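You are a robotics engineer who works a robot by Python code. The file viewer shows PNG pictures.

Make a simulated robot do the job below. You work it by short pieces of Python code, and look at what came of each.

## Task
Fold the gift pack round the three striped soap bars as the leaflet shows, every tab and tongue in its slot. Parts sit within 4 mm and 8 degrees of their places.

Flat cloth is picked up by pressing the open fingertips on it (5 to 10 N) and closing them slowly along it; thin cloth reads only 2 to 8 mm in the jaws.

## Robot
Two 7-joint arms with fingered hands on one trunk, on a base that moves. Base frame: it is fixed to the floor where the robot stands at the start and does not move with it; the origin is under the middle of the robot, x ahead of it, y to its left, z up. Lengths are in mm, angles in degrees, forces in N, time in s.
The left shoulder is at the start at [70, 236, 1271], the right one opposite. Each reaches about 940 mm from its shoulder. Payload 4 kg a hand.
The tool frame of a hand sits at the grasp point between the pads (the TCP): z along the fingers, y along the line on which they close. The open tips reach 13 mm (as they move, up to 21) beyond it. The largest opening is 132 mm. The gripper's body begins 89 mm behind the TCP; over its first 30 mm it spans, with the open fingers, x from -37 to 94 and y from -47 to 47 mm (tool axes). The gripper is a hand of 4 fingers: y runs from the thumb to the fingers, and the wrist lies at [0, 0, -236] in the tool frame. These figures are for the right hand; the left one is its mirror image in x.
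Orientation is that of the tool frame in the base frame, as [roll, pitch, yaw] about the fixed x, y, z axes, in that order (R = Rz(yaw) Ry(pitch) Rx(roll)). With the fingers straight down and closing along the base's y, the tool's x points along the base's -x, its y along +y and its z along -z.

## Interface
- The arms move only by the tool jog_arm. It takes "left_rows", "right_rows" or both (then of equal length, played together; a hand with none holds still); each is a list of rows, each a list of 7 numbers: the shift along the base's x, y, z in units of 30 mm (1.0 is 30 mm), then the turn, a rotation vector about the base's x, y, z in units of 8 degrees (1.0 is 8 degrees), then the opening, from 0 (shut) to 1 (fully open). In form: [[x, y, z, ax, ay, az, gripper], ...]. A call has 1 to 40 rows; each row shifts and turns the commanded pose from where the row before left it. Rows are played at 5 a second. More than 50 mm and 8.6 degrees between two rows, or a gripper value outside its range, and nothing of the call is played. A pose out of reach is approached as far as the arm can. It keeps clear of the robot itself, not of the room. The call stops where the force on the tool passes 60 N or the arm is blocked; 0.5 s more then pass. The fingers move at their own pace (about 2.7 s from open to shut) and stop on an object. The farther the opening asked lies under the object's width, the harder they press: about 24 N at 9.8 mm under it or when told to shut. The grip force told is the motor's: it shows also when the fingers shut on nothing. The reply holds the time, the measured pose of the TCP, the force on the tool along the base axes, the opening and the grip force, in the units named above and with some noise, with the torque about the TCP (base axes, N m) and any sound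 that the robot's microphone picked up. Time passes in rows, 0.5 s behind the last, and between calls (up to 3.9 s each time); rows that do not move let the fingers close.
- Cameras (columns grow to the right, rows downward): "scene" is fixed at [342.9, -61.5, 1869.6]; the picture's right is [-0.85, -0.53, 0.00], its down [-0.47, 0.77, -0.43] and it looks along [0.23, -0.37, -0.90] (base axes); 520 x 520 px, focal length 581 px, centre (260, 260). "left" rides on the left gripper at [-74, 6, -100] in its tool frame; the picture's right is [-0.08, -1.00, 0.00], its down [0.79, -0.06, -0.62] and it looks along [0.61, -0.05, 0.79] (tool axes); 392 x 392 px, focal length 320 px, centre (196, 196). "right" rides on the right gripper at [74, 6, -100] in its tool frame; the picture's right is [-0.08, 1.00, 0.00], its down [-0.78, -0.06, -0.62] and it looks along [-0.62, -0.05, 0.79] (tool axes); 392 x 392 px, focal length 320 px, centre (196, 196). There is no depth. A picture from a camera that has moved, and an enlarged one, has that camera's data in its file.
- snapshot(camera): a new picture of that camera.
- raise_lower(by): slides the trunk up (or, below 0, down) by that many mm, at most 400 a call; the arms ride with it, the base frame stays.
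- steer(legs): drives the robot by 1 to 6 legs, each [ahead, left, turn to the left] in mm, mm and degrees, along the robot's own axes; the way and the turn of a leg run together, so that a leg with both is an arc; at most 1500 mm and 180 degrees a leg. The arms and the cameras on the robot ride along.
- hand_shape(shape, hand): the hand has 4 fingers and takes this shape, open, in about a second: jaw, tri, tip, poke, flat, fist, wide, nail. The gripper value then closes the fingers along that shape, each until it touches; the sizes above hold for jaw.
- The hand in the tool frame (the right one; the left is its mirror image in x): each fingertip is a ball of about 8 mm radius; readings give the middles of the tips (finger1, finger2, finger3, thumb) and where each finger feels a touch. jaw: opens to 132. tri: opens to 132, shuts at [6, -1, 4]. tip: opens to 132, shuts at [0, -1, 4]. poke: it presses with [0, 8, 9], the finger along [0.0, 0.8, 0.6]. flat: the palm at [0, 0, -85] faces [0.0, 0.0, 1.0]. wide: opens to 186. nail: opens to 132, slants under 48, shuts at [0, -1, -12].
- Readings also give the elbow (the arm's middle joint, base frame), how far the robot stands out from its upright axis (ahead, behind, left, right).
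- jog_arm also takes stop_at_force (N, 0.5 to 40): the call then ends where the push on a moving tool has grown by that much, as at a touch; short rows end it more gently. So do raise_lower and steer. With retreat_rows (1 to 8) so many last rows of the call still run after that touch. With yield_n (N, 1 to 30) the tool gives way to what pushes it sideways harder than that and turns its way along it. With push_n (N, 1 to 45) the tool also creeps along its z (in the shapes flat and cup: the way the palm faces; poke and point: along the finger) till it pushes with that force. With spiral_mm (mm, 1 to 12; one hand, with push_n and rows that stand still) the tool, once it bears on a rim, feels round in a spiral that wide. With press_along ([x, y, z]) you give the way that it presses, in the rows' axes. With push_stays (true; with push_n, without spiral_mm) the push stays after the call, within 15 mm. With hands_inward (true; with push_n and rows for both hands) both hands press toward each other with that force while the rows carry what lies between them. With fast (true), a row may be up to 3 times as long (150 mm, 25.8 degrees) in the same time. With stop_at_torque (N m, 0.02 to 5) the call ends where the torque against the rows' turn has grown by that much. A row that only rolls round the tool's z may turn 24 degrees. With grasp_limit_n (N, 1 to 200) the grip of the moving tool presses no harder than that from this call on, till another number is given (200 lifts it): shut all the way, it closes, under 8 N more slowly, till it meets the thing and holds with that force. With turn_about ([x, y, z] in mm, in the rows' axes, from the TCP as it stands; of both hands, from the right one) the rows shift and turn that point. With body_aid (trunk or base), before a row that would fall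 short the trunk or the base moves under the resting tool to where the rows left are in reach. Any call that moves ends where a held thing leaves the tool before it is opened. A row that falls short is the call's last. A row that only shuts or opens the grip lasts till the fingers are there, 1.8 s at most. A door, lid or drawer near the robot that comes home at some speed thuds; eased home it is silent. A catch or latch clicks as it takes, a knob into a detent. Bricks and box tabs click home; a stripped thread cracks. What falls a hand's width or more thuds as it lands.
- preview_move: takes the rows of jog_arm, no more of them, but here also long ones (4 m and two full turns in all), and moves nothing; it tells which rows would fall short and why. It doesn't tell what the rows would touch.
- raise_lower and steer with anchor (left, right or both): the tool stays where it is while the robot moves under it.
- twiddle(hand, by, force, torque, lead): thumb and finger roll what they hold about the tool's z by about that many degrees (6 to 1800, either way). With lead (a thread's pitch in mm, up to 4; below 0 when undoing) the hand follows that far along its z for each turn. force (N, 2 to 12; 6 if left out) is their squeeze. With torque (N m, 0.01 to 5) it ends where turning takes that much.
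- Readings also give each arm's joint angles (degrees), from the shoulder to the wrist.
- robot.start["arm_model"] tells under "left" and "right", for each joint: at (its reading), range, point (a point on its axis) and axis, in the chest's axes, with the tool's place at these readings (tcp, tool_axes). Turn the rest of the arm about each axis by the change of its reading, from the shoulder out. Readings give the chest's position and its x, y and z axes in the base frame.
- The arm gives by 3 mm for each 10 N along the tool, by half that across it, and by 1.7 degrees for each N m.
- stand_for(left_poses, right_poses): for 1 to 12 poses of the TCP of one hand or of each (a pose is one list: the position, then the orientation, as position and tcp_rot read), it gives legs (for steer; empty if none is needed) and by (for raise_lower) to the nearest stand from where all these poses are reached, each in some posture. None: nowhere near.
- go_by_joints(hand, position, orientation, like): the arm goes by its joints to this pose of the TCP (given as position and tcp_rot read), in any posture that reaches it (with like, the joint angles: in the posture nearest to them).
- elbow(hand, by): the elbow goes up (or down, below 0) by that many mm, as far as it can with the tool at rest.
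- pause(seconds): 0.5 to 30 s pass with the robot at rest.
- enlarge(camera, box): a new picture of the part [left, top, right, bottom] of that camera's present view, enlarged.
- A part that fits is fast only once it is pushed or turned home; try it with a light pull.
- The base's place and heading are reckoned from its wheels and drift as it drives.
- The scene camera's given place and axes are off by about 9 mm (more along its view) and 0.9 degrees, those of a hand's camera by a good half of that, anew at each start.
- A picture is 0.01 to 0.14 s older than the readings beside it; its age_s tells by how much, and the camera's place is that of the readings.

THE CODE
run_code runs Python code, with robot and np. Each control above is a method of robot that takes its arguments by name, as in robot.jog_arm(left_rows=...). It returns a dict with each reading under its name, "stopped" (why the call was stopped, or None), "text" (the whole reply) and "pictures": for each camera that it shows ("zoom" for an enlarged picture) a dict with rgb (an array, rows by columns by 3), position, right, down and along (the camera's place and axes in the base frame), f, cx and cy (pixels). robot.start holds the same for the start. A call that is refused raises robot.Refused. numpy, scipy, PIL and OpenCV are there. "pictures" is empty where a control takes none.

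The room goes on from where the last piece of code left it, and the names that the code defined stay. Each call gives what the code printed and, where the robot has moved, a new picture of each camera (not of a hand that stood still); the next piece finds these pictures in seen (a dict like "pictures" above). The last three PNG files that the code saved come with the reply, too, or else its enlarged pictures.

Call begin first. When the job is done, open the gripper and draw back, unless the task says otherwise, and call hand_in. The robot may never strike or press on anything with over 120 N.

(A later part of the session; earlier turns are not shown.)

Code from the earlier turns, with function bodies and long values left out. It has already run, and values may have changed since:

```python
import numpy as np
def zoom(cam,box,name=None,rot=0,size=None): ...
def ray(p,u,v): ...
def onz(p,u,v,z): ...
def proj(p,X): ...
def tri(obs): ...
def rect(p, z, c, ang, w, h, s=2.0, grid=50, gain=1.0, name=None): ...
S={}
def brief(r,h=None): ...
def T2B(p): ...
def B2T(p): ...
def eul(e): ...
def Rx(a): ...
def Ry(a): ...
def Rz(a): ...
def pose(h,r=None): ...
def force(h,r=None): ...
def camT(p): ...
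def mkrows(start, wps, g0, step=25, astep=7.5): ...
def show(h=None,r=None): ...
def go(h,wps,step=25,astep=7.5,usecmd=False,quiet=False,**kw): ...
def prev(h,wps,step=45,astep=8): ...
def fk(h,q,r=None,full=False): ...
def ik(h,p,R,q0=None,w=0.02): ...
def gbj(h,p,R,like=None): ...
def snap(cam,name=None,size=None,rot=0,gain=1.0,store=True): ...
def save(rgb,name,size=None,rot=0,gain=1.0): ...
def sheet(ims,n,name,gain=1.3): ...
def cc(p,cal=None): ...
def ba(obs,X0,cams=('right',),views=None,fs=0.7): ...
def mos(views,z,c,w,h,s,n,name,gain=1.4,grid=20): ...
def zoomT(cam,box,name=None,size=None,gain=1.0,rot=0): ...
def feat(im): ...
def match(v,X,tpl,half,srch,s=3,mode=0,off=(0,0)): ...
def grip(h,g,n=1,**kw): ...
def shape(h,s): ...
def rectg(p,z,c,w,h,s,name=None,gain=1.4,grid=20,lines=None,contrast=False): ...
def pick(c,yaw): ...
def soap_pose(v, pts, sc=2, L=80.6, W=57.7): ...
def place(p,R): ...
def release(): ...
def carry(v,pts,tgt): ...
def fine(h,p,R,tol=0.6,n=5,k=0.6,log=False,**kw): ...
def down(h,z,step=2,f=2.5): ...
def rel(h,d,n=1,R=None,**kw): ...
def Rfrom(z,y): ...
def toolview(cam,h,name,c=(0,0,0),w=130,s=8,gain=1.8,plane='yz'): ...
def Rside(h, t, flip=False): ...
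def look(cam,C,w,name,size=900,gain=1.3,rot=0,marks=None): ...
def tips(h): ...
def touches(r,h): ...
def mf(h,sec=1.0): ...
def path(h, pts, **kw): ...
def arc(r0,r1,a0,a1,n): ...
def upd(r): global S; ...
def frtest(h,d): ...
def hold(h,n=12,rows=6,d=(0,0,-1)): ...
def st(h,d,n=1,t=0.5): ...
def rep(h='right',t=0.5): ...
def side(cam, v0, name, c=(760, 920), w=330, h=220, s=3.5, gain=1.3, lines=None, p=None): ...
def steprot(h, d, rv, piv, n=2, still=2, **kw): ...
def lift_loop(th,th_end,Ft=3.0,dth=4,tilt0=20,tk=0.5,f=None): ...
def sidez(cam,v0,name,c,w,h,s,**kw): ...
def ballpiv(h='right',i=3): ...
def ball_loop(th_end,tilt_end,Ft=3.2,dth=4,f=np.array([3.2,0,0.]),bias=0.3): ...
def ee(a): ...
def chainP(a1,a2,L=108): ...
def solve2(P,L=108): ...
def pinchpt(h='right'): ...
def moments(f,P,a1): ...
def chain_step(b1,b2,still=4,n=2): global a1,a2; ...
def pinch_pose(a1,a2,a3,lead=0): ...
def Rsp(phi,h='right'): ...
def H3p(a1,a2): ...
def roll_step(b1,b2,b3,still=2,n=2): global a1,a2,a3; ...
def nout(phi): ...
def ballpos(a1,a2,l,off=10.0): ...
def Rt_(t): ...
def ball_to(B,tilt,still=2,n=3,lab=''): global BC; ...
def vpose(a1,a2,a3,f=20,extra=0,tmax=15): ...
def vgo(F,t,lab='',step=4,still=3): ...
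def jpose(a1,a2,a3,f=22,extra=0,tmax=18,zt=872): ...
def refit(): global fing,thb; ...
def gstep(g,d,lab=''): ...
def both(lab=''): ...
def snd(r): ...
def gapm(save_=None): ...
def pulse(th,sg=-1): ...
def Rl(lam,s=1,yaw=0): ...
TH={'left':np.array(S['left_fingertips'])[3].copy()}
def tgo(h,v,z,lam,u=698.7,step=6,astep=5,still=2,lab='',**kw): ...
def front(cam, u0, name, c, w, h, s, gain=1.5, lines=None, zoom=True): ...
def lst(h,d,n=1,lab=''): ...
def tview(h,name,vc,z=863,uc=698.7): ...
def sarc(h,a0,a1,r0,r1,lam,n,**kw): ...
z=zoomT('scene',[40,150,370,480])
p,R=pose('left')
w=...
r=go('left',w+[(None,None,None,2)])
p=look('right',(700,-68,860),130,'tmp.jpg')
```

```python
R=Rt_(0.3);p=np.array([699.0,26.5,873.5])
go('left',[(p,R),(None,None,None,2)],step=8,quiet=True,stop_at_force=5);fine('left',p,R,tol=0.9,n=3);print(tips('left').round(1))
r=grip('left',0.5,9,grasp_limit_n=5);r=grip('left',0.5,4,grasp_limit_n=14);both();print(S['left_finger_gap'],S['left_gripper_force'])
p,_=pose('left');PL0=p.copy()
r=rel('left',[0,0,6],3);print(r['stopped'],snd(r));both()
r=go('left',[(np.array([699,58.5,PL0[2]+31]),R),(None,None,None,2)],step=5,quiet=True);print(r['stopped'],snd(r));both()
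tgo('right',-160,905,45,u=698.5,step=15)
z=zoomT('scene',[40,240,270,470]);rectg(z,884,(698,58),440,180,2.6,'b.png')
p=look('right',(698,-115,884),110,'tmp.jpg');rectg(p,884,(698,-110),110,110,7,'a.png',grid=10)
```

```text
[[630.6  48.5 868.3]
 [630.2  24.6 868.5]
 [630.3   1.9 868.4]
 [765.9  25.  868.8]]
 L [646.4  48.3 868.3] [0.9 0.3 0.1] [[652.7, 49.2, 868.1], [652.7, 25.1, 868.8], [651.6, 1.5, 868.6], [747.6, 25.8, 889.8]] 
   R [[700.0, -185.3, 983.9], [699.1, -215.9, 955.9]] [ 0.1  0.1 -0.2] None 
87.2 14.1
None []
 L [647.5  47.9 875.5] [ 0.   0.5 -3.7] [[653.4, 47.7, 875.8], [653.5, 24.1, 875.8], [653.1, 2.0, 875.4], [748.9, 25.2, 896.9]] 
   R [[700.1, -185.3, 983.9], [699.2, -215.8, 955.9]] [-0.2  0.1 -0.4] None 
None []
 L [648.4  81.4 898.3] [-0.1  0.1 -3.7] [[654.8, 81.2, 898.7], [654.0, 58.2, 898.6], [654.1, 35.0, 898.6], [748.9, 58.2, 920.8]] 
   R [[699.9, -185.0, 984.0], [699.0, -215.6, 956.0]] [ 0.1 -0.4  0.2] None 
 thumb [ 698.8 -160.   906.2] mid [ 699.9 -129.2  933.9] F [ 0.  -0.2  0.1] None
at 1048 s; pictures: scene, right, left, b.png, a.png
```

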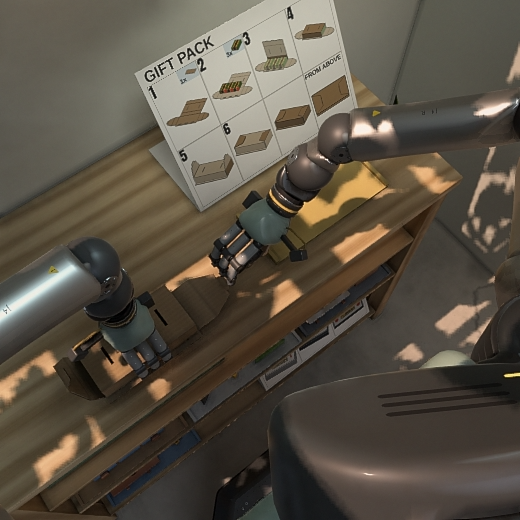

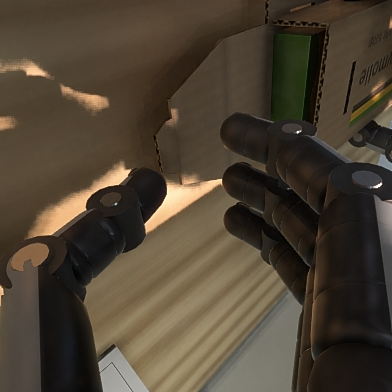

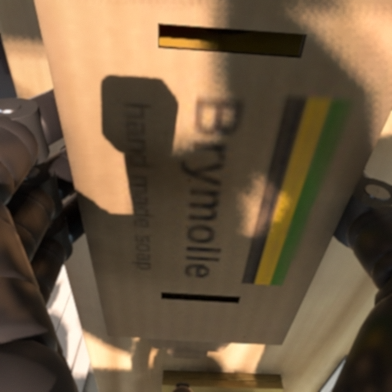

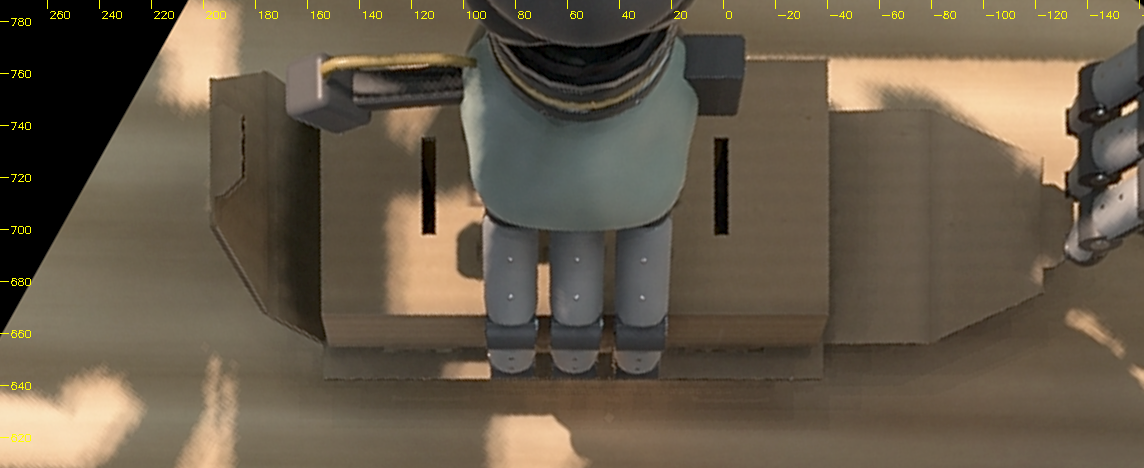

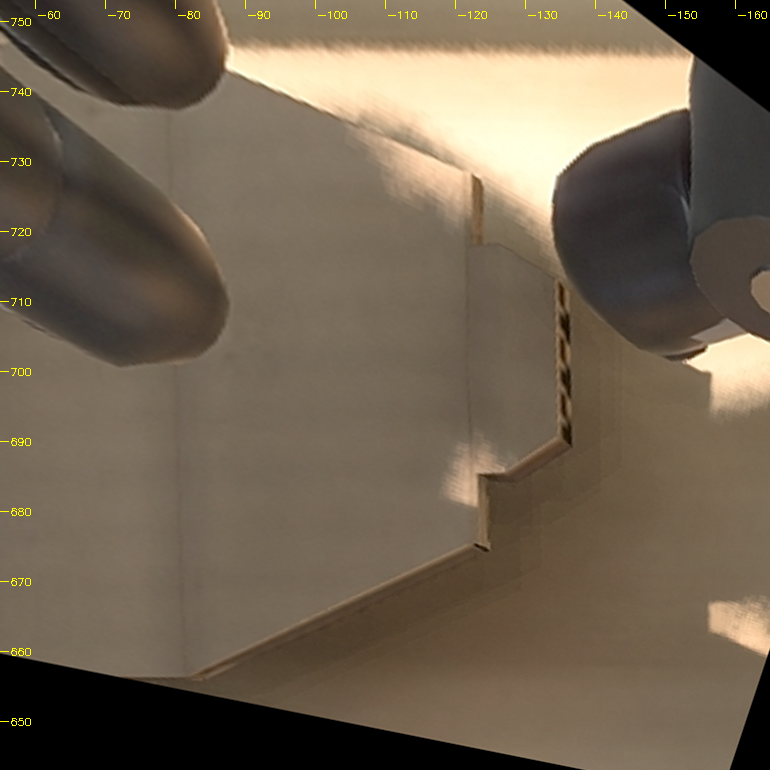

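```python
U=701.3
tgo('right',-150,869,45,u=U,step=8,stop_at_force=4)
tgo('right',-131.5,868,45,u=U,step=6)
R=Rt_(0.3)
r=go('left',[(np.array([699,58.5,PL0[2]+8]),R),(None,None,None,1)],step=5,quiet=True);print(r['stopped'],snd(r))
tgo('right',-131,865,33,u=U)
r=go('left',[(np.array([699,58.5,PL0[2]-2.5]),R)],step=1.2,stop_at_force=5.5,quiet=True);print(r['stopped'],snd(r),pose('left')[0].round(1))
both()
p=snap('right','a.png',size=900,gain=1.5)
z=zoomT('scene',[40,240,270,470]);rectg(z,853,(698,58),440,180,2.6,'b.png')
```

```text
thumb [ 702.7 -148.7  869.8] mid [ 703.5 -118.1  897.8] F [ 0.2 -0.  -0.3] None   
 thumb [ 701.2 -130.2  868.9] mid [702.2 -99.4 896.6] F [0.1 0.2 0. ] None   
None []
 thumb [ 699.1 -131.1  862.2] mid [700.2 -95.9 883.6] F [ 0.3 -0.4 -0.5] [None, None, None, [699.3, -131.2, 872.5]]   
stopped in row 9 (left hand): the force on the tool changed by as much as was asked; the commanded pose now lies on the row's line, as far along as the tool got [] [698.   58.2 872.6]
 L [646.9  81.2 868.2] [-0.7  0.3 -1.7] [[652.7, 81.2, 868.1], [653.3, 57.5, 869.0], [653.5, 34.9, 868.2], [748.8, 57.8, 888.5]] 
   R [[700.5, -95.8, 883.5], [699.5, -130.9, 862.1]] [-0.3 -0.3 -0.7] [None, None, None, [699.7, -130.5, 872.2]]
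at 1057 s; pictures: scene, right, left, a.png, b.png
```

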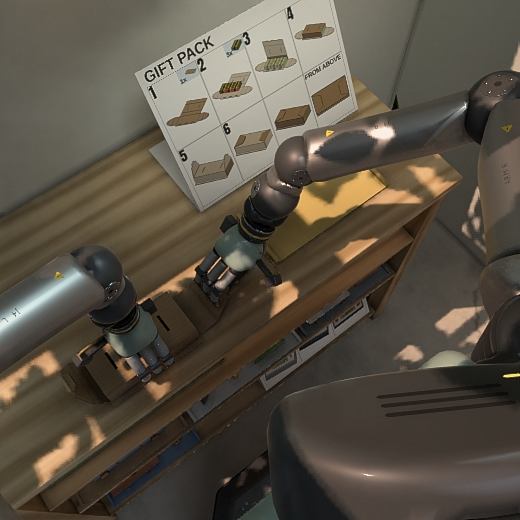

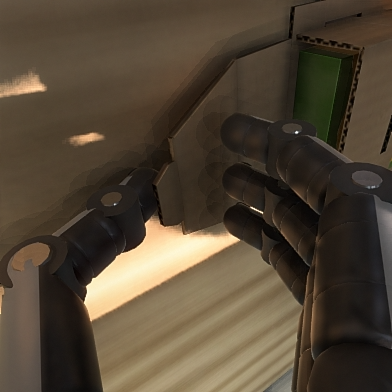

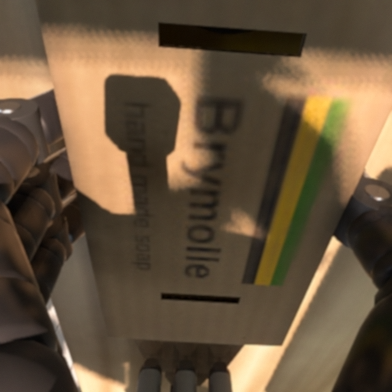

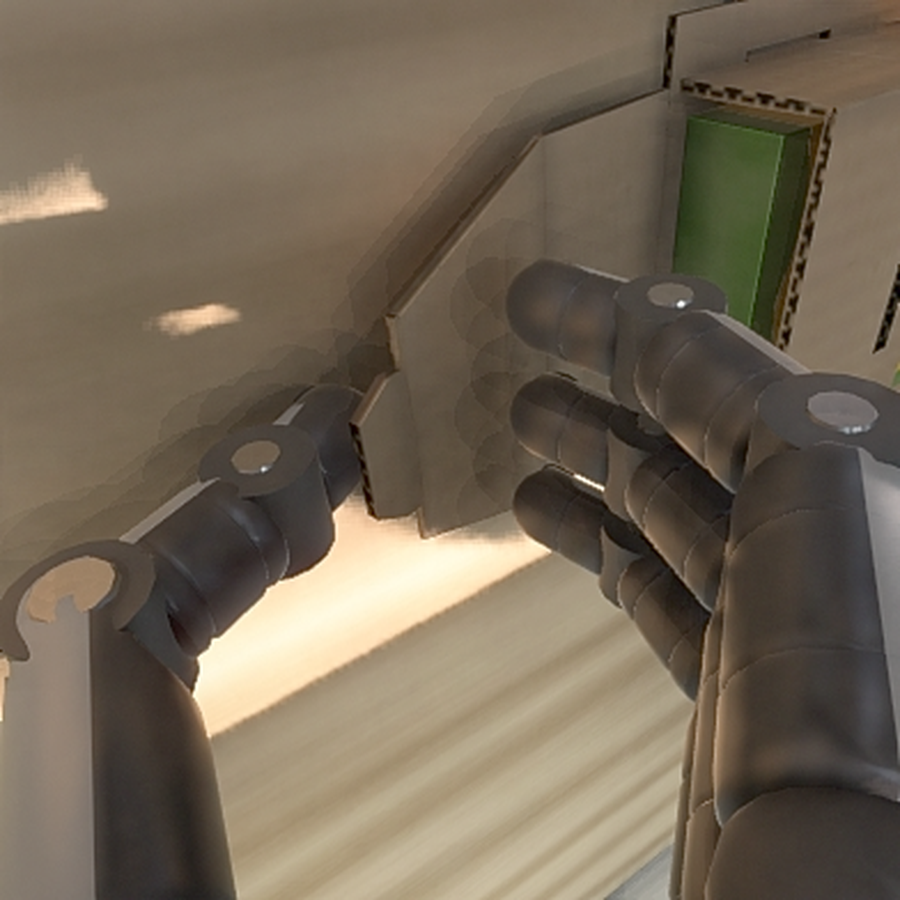

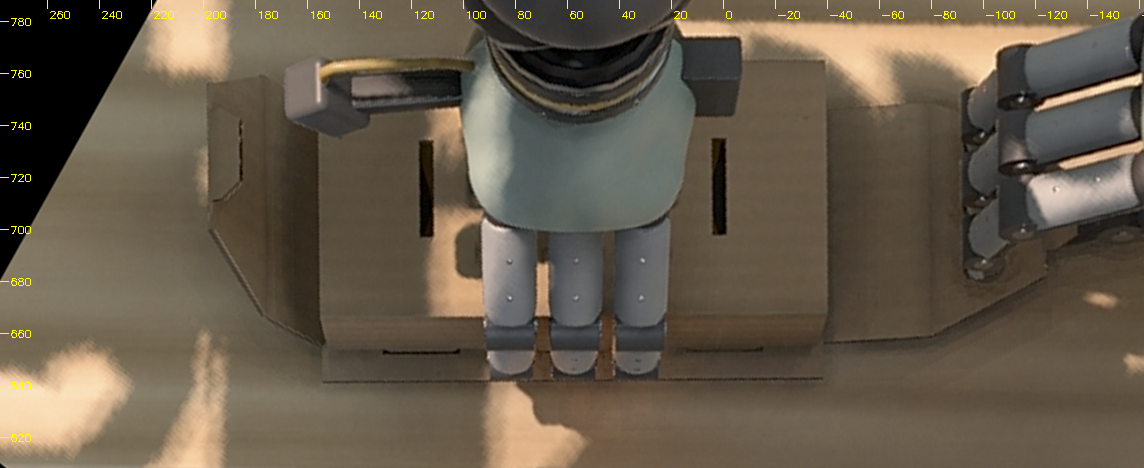

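```python
r=rel('left',[0,0,-2.0],2);both()
U=701.0
tgo('right',-130.7,864.3,20,u=U,astep=3,still=3)
tgo('right',-131.2,864.5,11,u=U,astep=3,still=3)
tgo('right',-131.5,864.5,5,u=U,astep=3,still=3)
tgo('right',-131.0,865.0,-1,u=U,astep=3,still=3)
tview('right','a.png',-122,uc=U)
```

```text
L [648.4  80.7 866.7] [1.9 0.8 4. ] [[654.8, 81.0, 866.4], [655.0, 56.6, 866.8], [655.0, 34.1, 867.2], [749.0, 58.0, 887.3]] 
   R [[700.4, -95.7, 883.4], [699.4, -130.9, 862.0]] [ 0.1 -0.1 -1.1] [None, None, None, [699.9, -131.0, 871.6]] 
 thumb [ 701.2 -131.5  865. ] mid [701.8 -91.9 877.7] F [-0.6 -0.8 -0.8] [None, None, None, [701.8, -130.3, 875.9]]   
 thumb [ 700.7 -131.7  862.7] mid [702. -91. 870.] F [ 1.1 -2.3  1.7] [[679.0, -90.0, 860.1], [701.8, -88.3, 860.7], [726.2, -89.7, 860.2], [701.6, -131.2, 873.9]]   
 thumb [ 699.9 -129.   865.5] mid [699.7 -88.4 866. ] F [ 0.  -2.2  3.1] [[677.0, -88.8, 857.4], None, [722.6, -87.4, 857.3], [699.9, -126.5, 875.5]]   
 thumb [ 701.7 -128.7  866.8] mid [701.1 -86.9 865.5] F [-4.3  0.3  9.6] [[678.5, -88.0, 856.0], None, [725.1, -88.1, 856.5], [702.8, -123.1, 872.1]]
at 1065 s; pictures: scene, right, a.png
```

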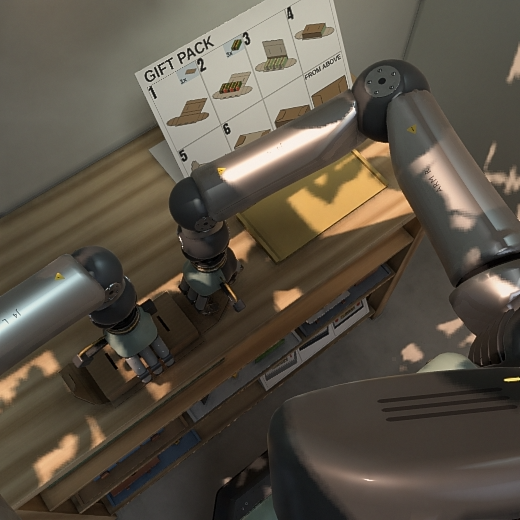

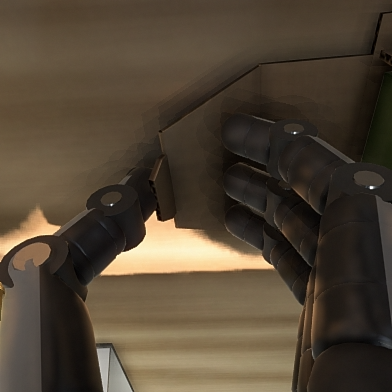

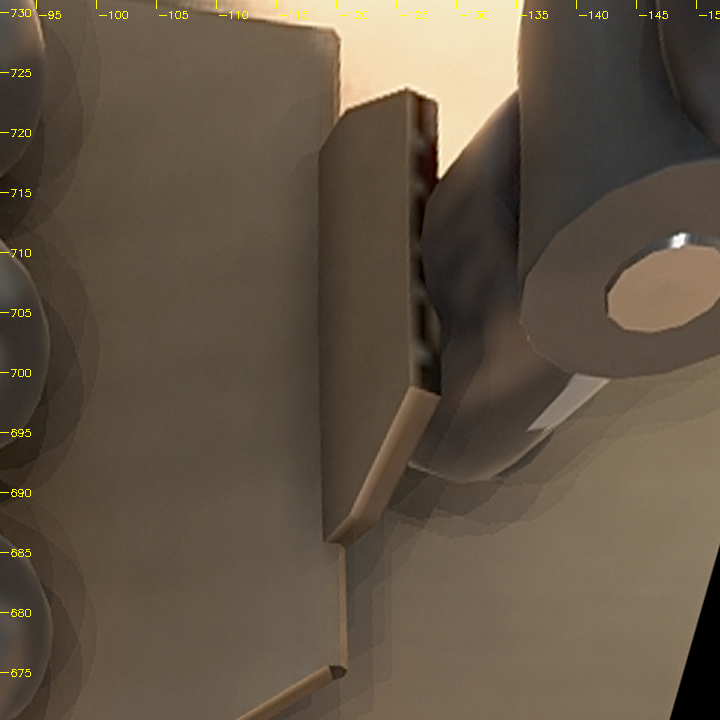

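```python
lst('right',[0,-2.5,1.8])
lst('right',[0,-2.5,0],2)
tview('right','a.png',-122,uc=U)
p=snap('right','b.png',size=800,gain=1.6)
```

```text
thumb [ 701.7 -131.7  869.1] mid [700.5 -89.1 866.3] F [-2.5  1.6  6.6] [[678.1, -89.0, 856.2], None, [725.0, -88.5, 855.0], [701.5, -123.9, 872.1]] 
 thumb [ 701.5 -133.9  868.7] mid [701.  -92.6 866.9] F [-0.2  1.5  3.3] [[678.5, -95.3, 858.2], None, [723.8, -97.2, 857.9], [702.0, -126.5, 871.6]]
at 1068 s; pictures: scene, right, a.png, b.png
```

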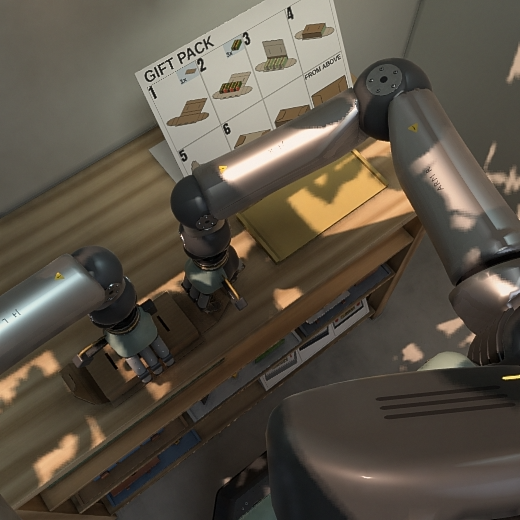

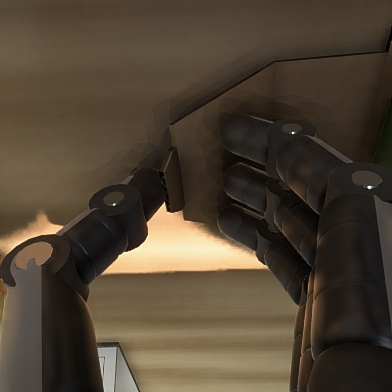

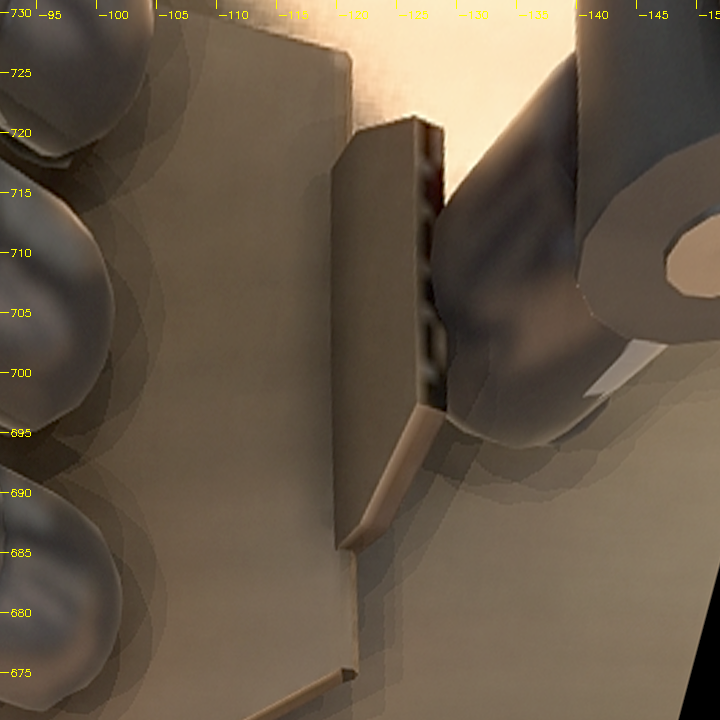

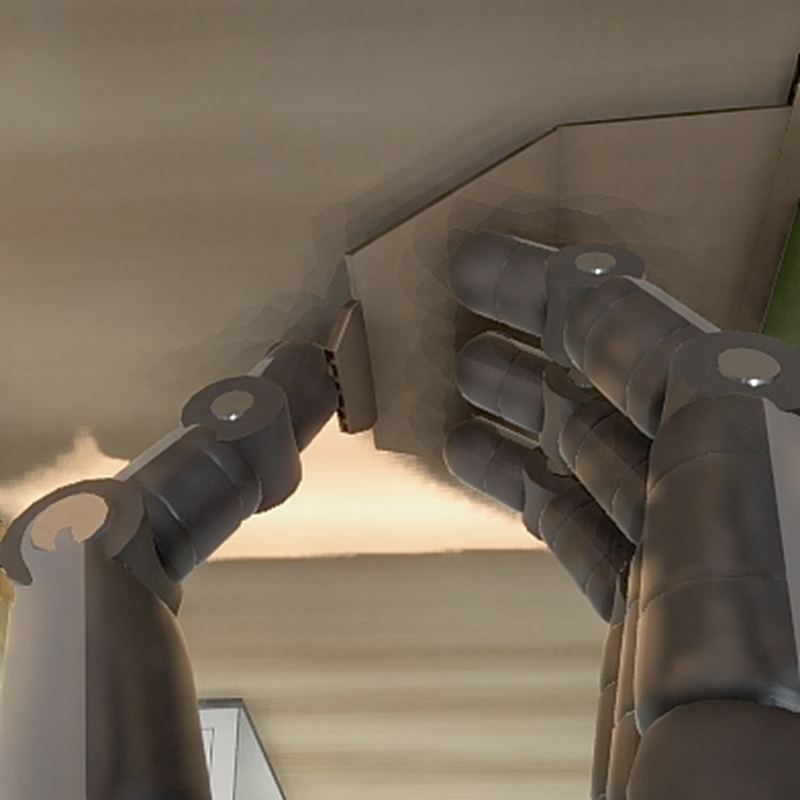

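```python
lst('right',[0,0,-2.2],2)
lst('right',[0,0,-1.8],2)
tview('right','a.png',-122,uc=U)
```

```text
thumb [ 703.2 -135.4  866.4] mid [703.5 -96.8 862.5] F [-0.5 -1.8  2.4] [None, None, [725.3, -98.1, 854.7], [703.5, -129.5, 860.9]] 
 thumb [ 701.8 -138.2  863.7] mid [701.9 -98.1 862. ] F [ 0.4 -3.2  6.2] [[677.5, -100.8, 852.5], [700.2, -99.9, 853.1], [723.5, -99.9, 852.7], [701.6, -131.3, 859.3]]
at 1071 s; pictures: scene, right, a.png
```

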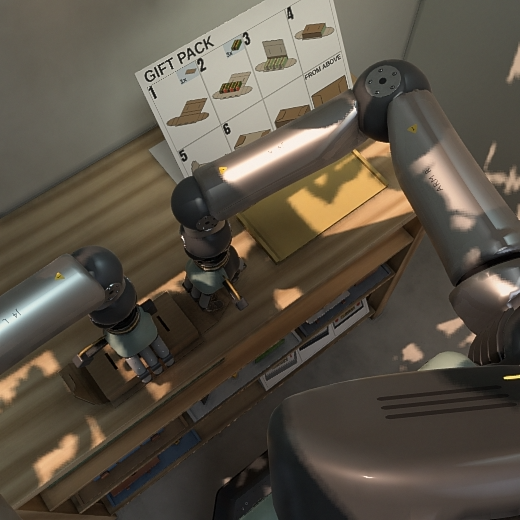

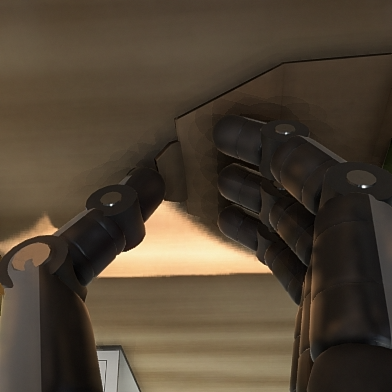

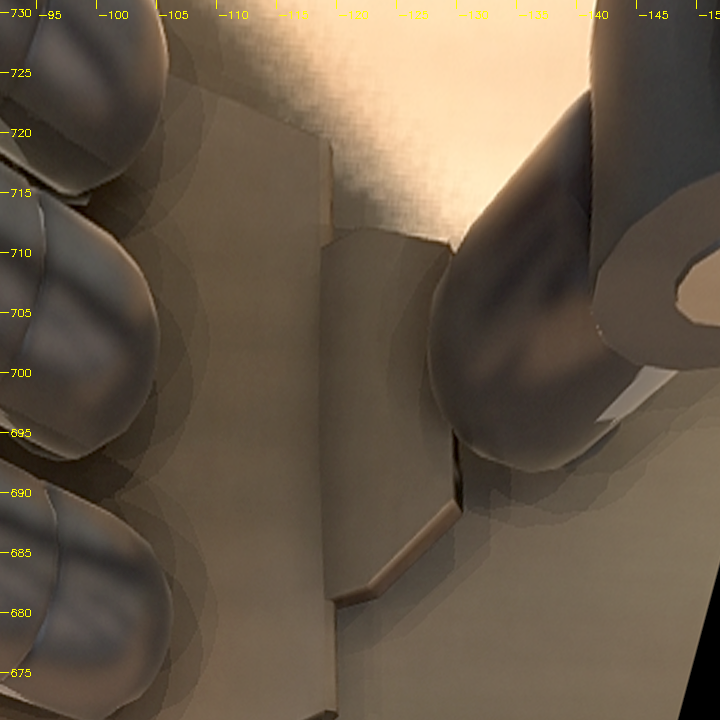

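```python
def srot(h,d,dl,n=2,lab=''):
    s=1 if h=='left' else -1;piv=tips(h)[1]-pose(h)[0]
    r,f=steprot(h,np.array(d,float),np.array([-s*dl,0,0.]),piv,n=n,still=3);t=tips(h)
    print(lab,'thumb',t[3].round(1),'mid',t[1].round(1),'F',f.round(1),touches(r,h),snd(r) or '');return f
srot('right',[0,3.5,1.0],-2.5)
tview('right','a.png',-122,uc=U)
srot('right',[0,3.0,0.3],-2.0)
tview('right','b.png',-122,uc=U)
```

```text
thumb [ 703.1 -136.5  866.3] mid [703.3 -94.8 863. ] F [-0.5 -4.3  6.4] [[680.2, -98.4, 853.6], [703.2, -96.6, 852.4], [726.9, -96.8, 853.3], [703.5, -129.7, 860.9]] 
 thumb [ 701.6 -134.9  866. ] mid [702.3 -91.7 861.1] F [ 0.1 -4.8  6.6] [[680.0, -93.8, 852.5], [702.8, -94.4, 852.4], [726.7, -94.4, 853.1], [701.7, -129.0, 861.2]]
at 1073 s; pictures: scene, right, a.png, b.png
```

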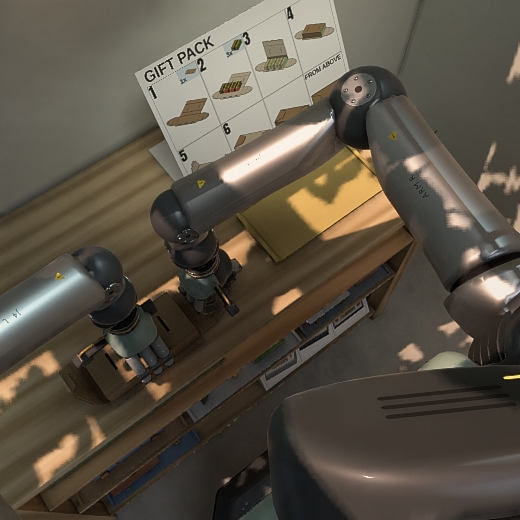

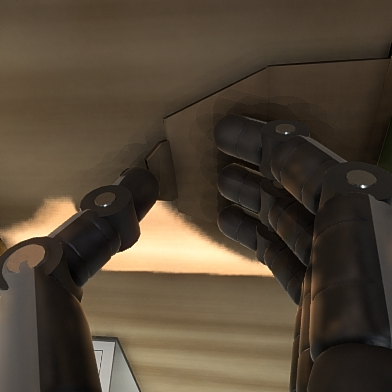

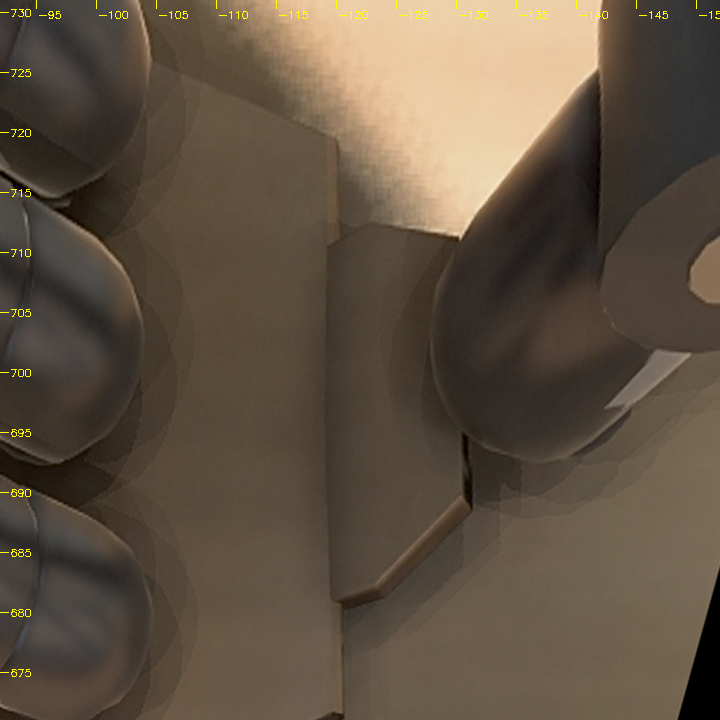

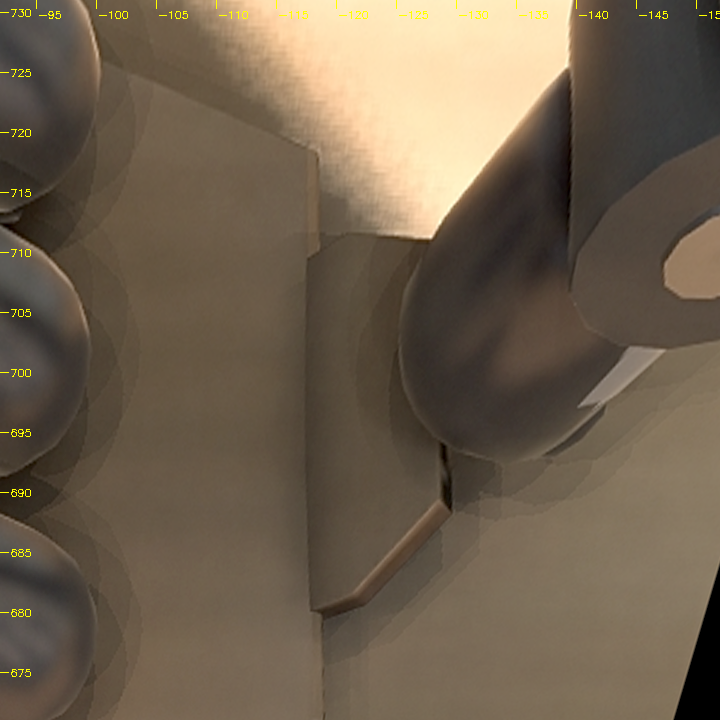

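```python
lst('right',[0,-6,14],3)
grip('right',0.13,1);upd(robot.pause(seconds=2));TH['right']=np.array(S['right_fingertips'])[3].copy();print(S['right_fingertips'])
tgo('right',-147,873,45,u=U,astep=6)
r=go('left',[(np.array([699,58.5,PL0[2]+25]),Rt_(0.3)),(None,None,None,2)],step=5,quiet=True);print(r['stopped'],snd(r));both()
tgo('right',-143,867,45,u=U)
p=snap('right','a.png',size=800,gain=1.6)
tgo('right',-131.5,866,45,u=U,step=4)
p=snap('right','b.png',size=800,gain=1.6)
```

```text
thumb [ 700.9 -131.1  872.9] mid [701.9 -90.7 867.4] F [ 0.1 -0.4  0.1] None 
[[22.5, 16.3, 5.1], [0.1, 17.0, 4.6], [-22.7, 16.5, 5.4], [0.4, -17.8, 3.4]]
 thumb [ 701.8 -148.9  871.5] mid [ 701.7 -123.   896.8] F [-0.   0.4  0.3] None   
None []
 L [648.1  84.2 892.5] [ 0.1 -0.1 -3.8] [[654.3, 84.0, 892.3], [654.3, 61.4, 892.9], [654.5, 38.2, 891.9], [748.8, 61.2, 914.1]] 
   R [[701.8, -123.1, 896.5], [702.0, -148.9, 871.2]] [ 0.2  0.2 -0.1] None 
 thumb [ 702.4 -143.1  864.9] mid [ 702.3 -117.3  890.2] F [0.4 0.  0.1] None   
 thumb [ 701.8 -132.1  863.2] mid [ 701.7 -106.2  888.5] F [-0.1  0.  -0.7] None
at 1085 s; pictures: scene, right, left, a.png, b.png
```

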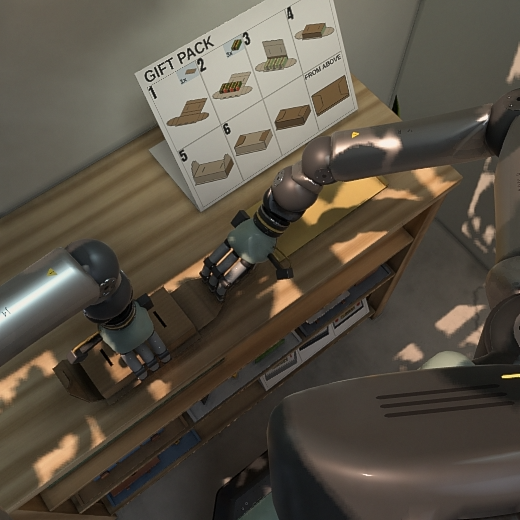

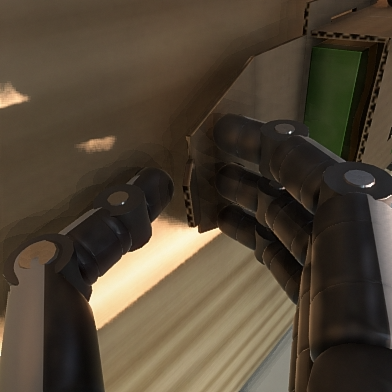

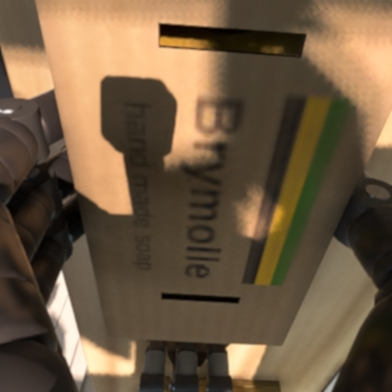

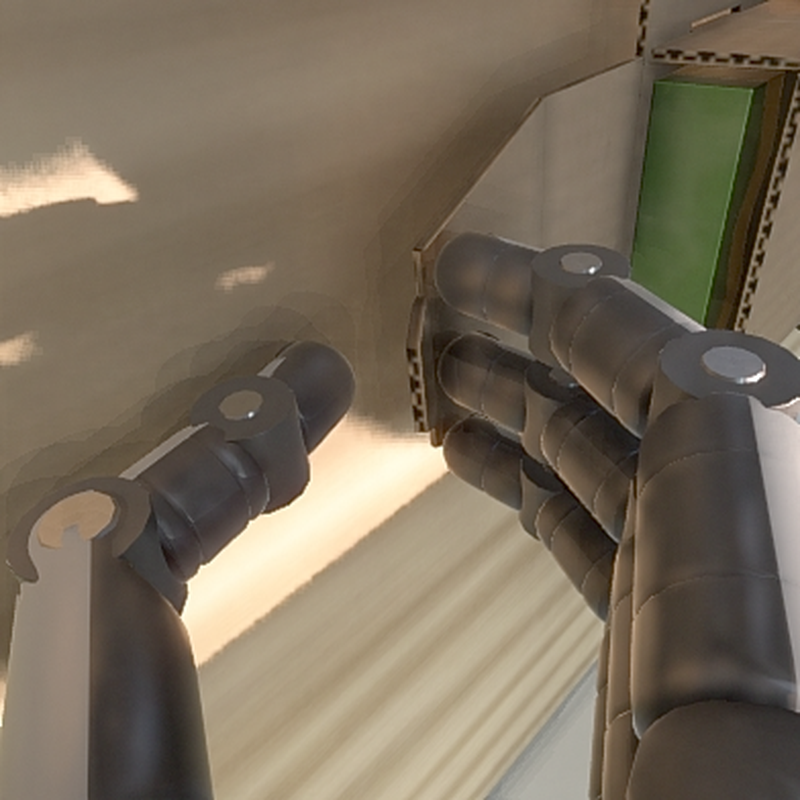

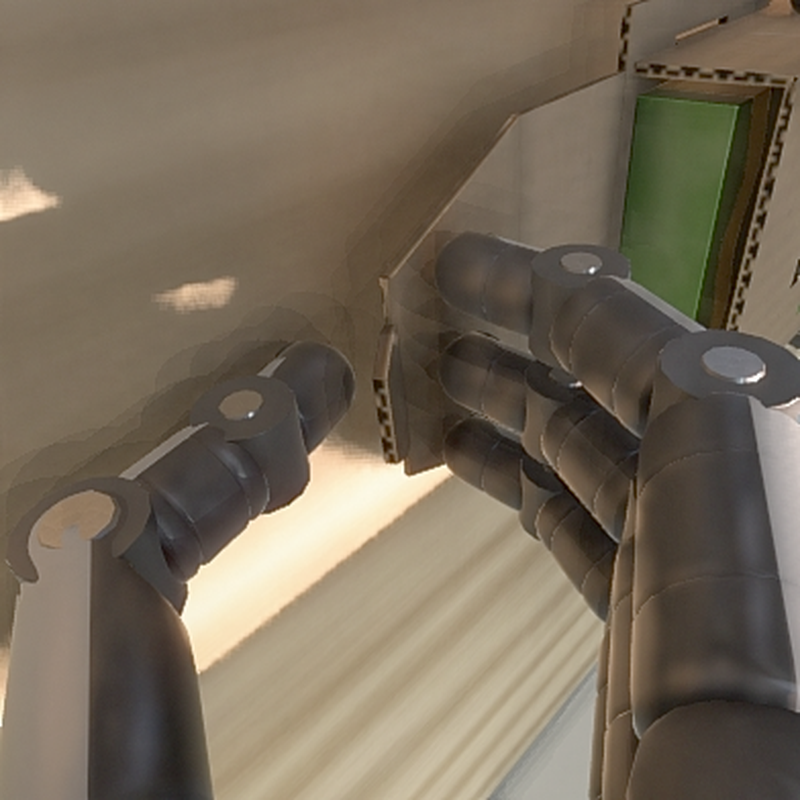

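```python
tgo('right',-129.5,864.5,36,u=U)
r=go('left',[(np.array([699,58.5,PL0[2]+7]),Rt_(0.3)),(None,None,None,1)],step=5,quiet=True);print(r['stopped'],snd(r))
r=go('left',[(np.array([699,58.5,PL0[2]-2.5]),Rt_(0.3))],step=1.2,stop_at_force=5.5,quiet=True);print(r['stopped'],snd(r),pose('left')[0].round(1))
both()
if B2T(S['left_mean force'])[2]<0: rel('left',[0,0,-1.2],1);both()
p=look('right',(670,-70,856),120,'tmp.jpg');rectg(p,853,(670,-60),90,70,10,'a.png',grid=10)
p=snap('right','b.png',size=800,gain=1.6)
```

```text
thumb [ 700.5 -129.7  864.6] mid [ 700.4 -100.3  885.8] F [ 0.   0.4 -0.1] None   
None []
None [] [699.2  59.3 874. ]
 L [648.2  82.7 869.2] [ 0.9 -0.4 -1.5] [[654.1, 82.0, 869.9], [654.5, 59.3, 869.6], [654.4, 36.6, 869.7], [748.7, 58.5, 891.1]] 
   R [[700.6, -100.2, 885.6], [701.1, -128.0, 865.7]] [ 0.2 -0.2 -0.4] [None, None, None, [700.9, -123.1, 870.2]] 
 L [647.4  81.3 867.7] [1.6 1.6 1.3] [[653.2, 81.5, 867.8], [653.4, 58.4, 869.0], [653.6, 34.6, 867.4], [748.7, 56.9, 888.7]] 
   R [[700.5, -100.2, 885.7], [700.5, -129.1, 866.4]] [-0.2 -0.8 -0.2] [None, None, None, [700.7, -122.3, 871.5]]
at 1090 s; pictures: scene, right, left, a.png, b.png
```

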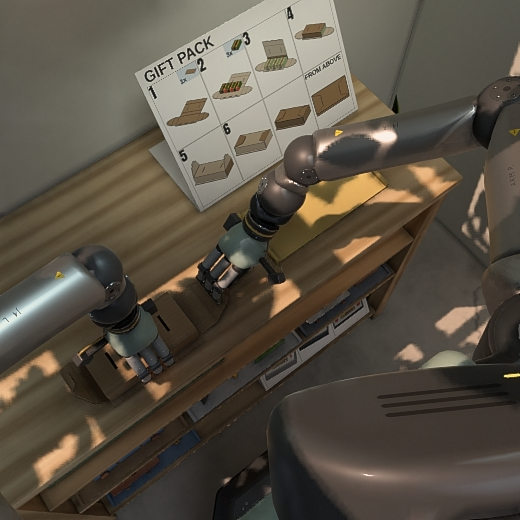

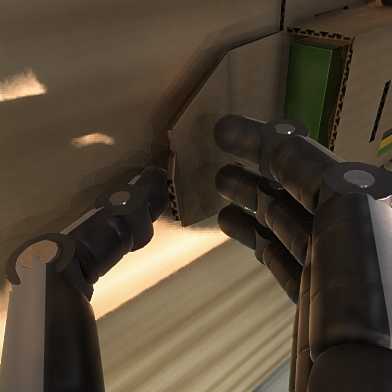

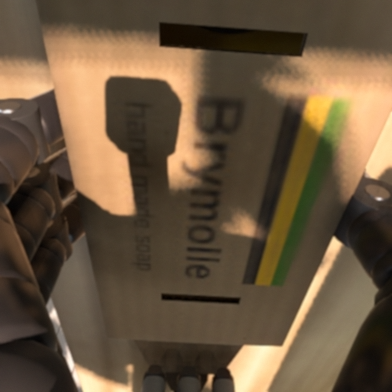

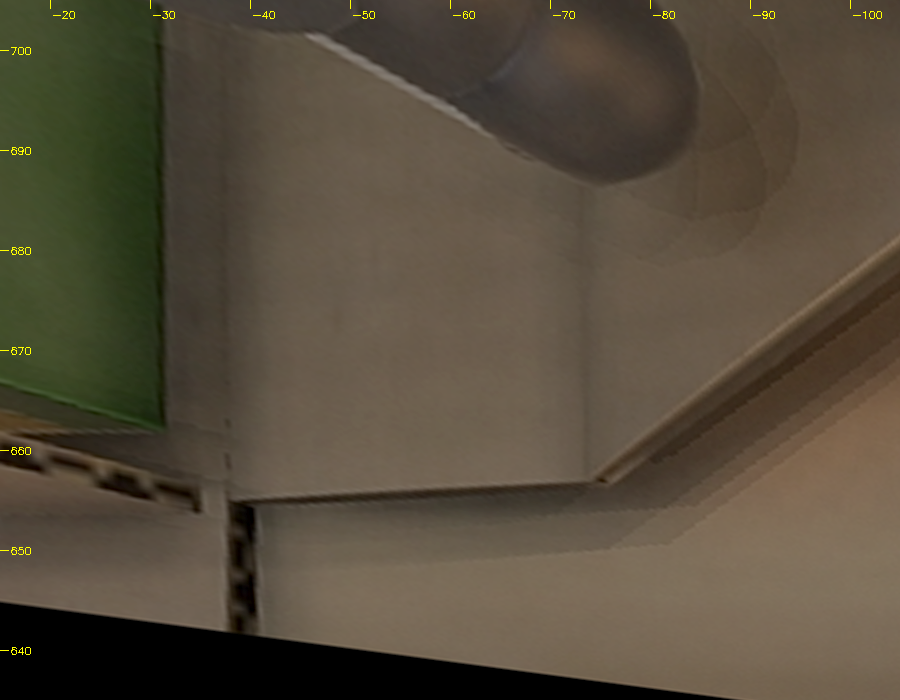

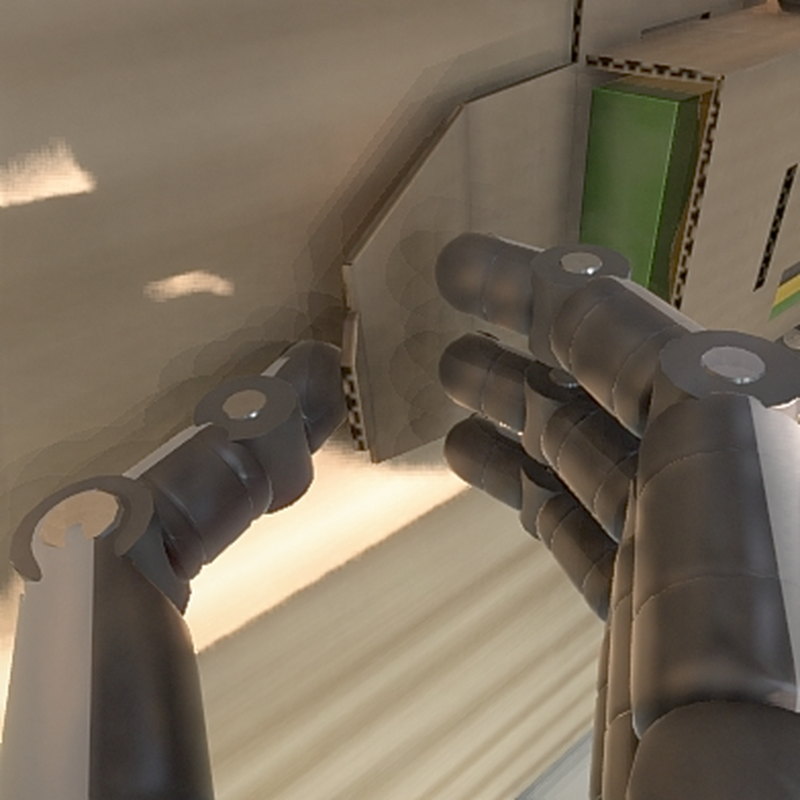

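```python
for lam in (28,20,13,8,4):
    tgo('right',-132.3,863.8,lam,u=U,astep=3,still=3,lab=str(lam))
tview('right','a.png',-122,uc=U)
```

```text
28 thumb [ 702.8 -130.7  863.8] mid [ 702.2 -100.5  879.9] F [ 0.2 -0.1 -0.4] None   
20 thumb [ 701.6 -133.4  862.7] mid [ 701.2 -101.1  874.3] F [ 0.1 -0.6 -0.2] [None, None, None, [701.0, -128.3, 870.2]]   
13 thumb [ 701.  -133.4  862.8] mid [701.1 -98.2 870.3] F [ 0.3 -0.8  0.4] [None, None, None, [701.7, -127.7, 870.0]]   
8 thumb [ 700.9 -133.7  863.1] mid [700.5 -98.2 866.4] F [0.2 0.  1.6] [[679.3, -97.6, 855.3], [701.5, -98.2, 857.6], [724.5, -99.0, 856.3], [700.4, -126.3, 866.0]]   
4 thumb [ 701.4 -134.2  863.3] mid [701.3 -99.  865.3] F [-0.  -1.3  4.3] [[678.7, -98.2, 855.5], [701.1, -98.7, 856.1], [724.8, -99.1, 854.8], [700.9, -126.2, 867.2]]
at 1097 s; pictures: scene, right, a.png
```

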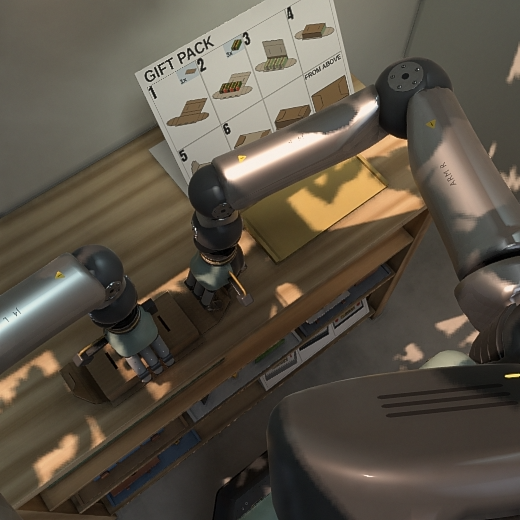

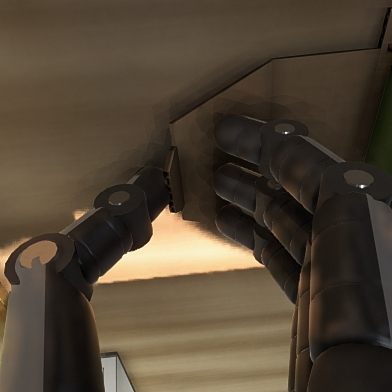

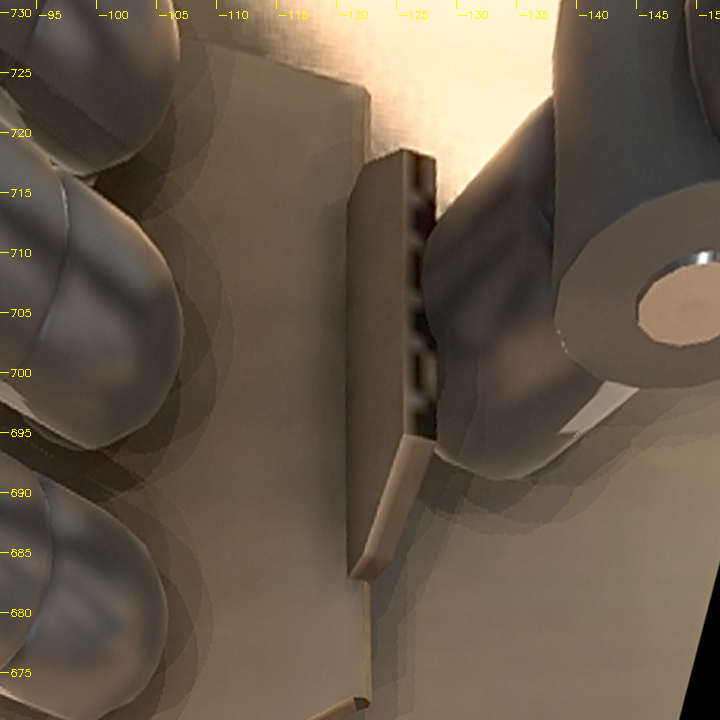

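```python
def trot(h,d,dl,n=2,lab=''):
    s=1 if h=='left' else -1;piv=tips(h)[3]-pose(h)[0]
    r,f=steprot(h,np.array(d,float),np.array([-s*dl,0,0.]),piv,n=n,still=3);t=tips(h)
    print(lab,'thumb',t[3].round(1),'mid',t[1].round(1),'F',f.round(1),touches(r,h),snd(r) or '');return f
trot('right',[0,1.0,0],-3.5)
tview('right','a.png',-122,uc=U)
trot('right',[0,2.5,0.5],-1.0)
tview('right','b.png',-122,uc=U)
```

```text
thumb [ 701.1 -131.5  864.3] mid [701.  -96.8 863.4] F [-0.5 -1.9  5.2] [[677.7, -98.3, 854.8], [700.6, -98.2, 853.7], [724.7, -100.5, 854.6], [700.5, -123.5, 865.1]] 
 thumb [ 700.7 -127.   865.3] mid [700.5 -93.7 863.1] F [ 0.5 -3.2  5.7] [None, [698.3, -94.6, 852.4], [722.3, -94.1, 853.7], [700.2, -119.6, 863.6]]
at 1101 s; pictures: scene, right, a.png, b.png
```

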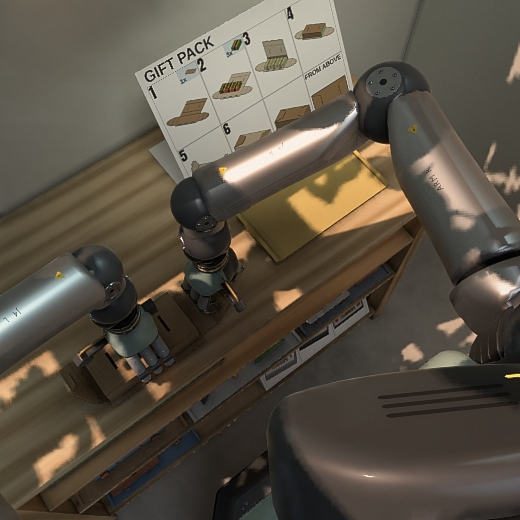

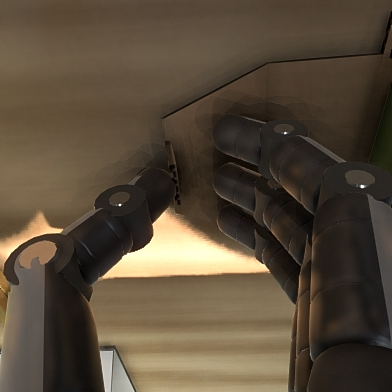

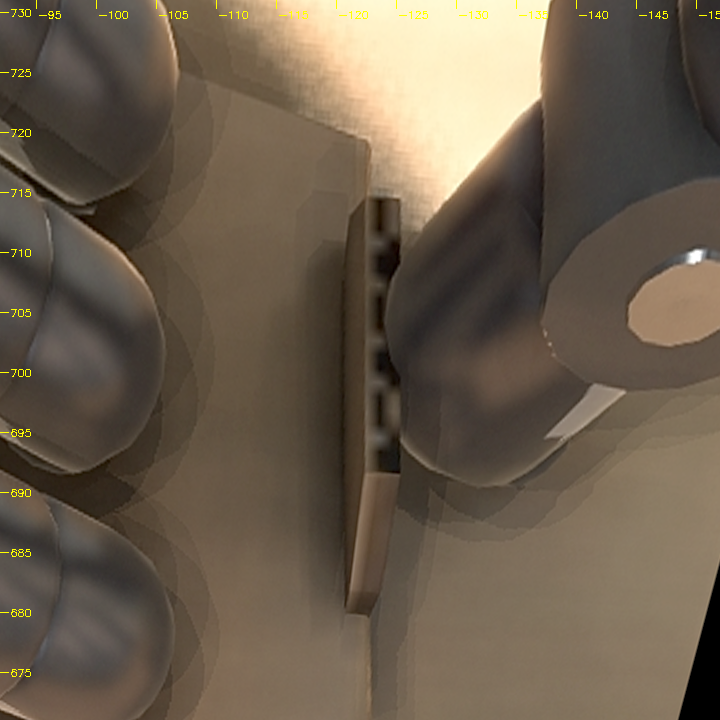

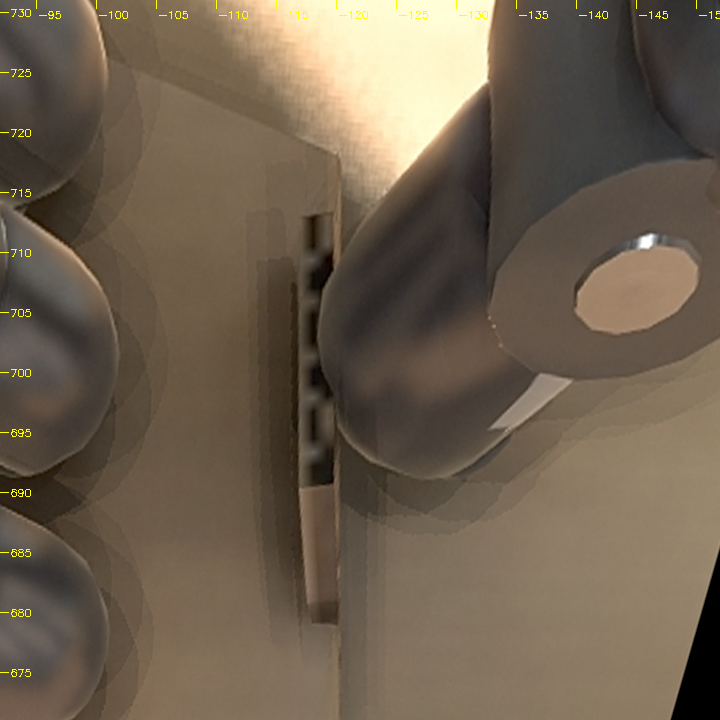

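```python
lst('right',[0,2.2,0.8],2)
tview('right','a.png',-120,uc=U,z=862)
```

```text
thumb [ 700.9 -126.2  863.9] mid [701.1 -91.2 862.1] F [ 0.5 -2.3  3.6] [None, [701.5, -91.8, 853.1], [723.6, -91.3, 853.8], [700.8, -118.8, 862.5]]
at 1102 s; pictures: scene, a.png
```

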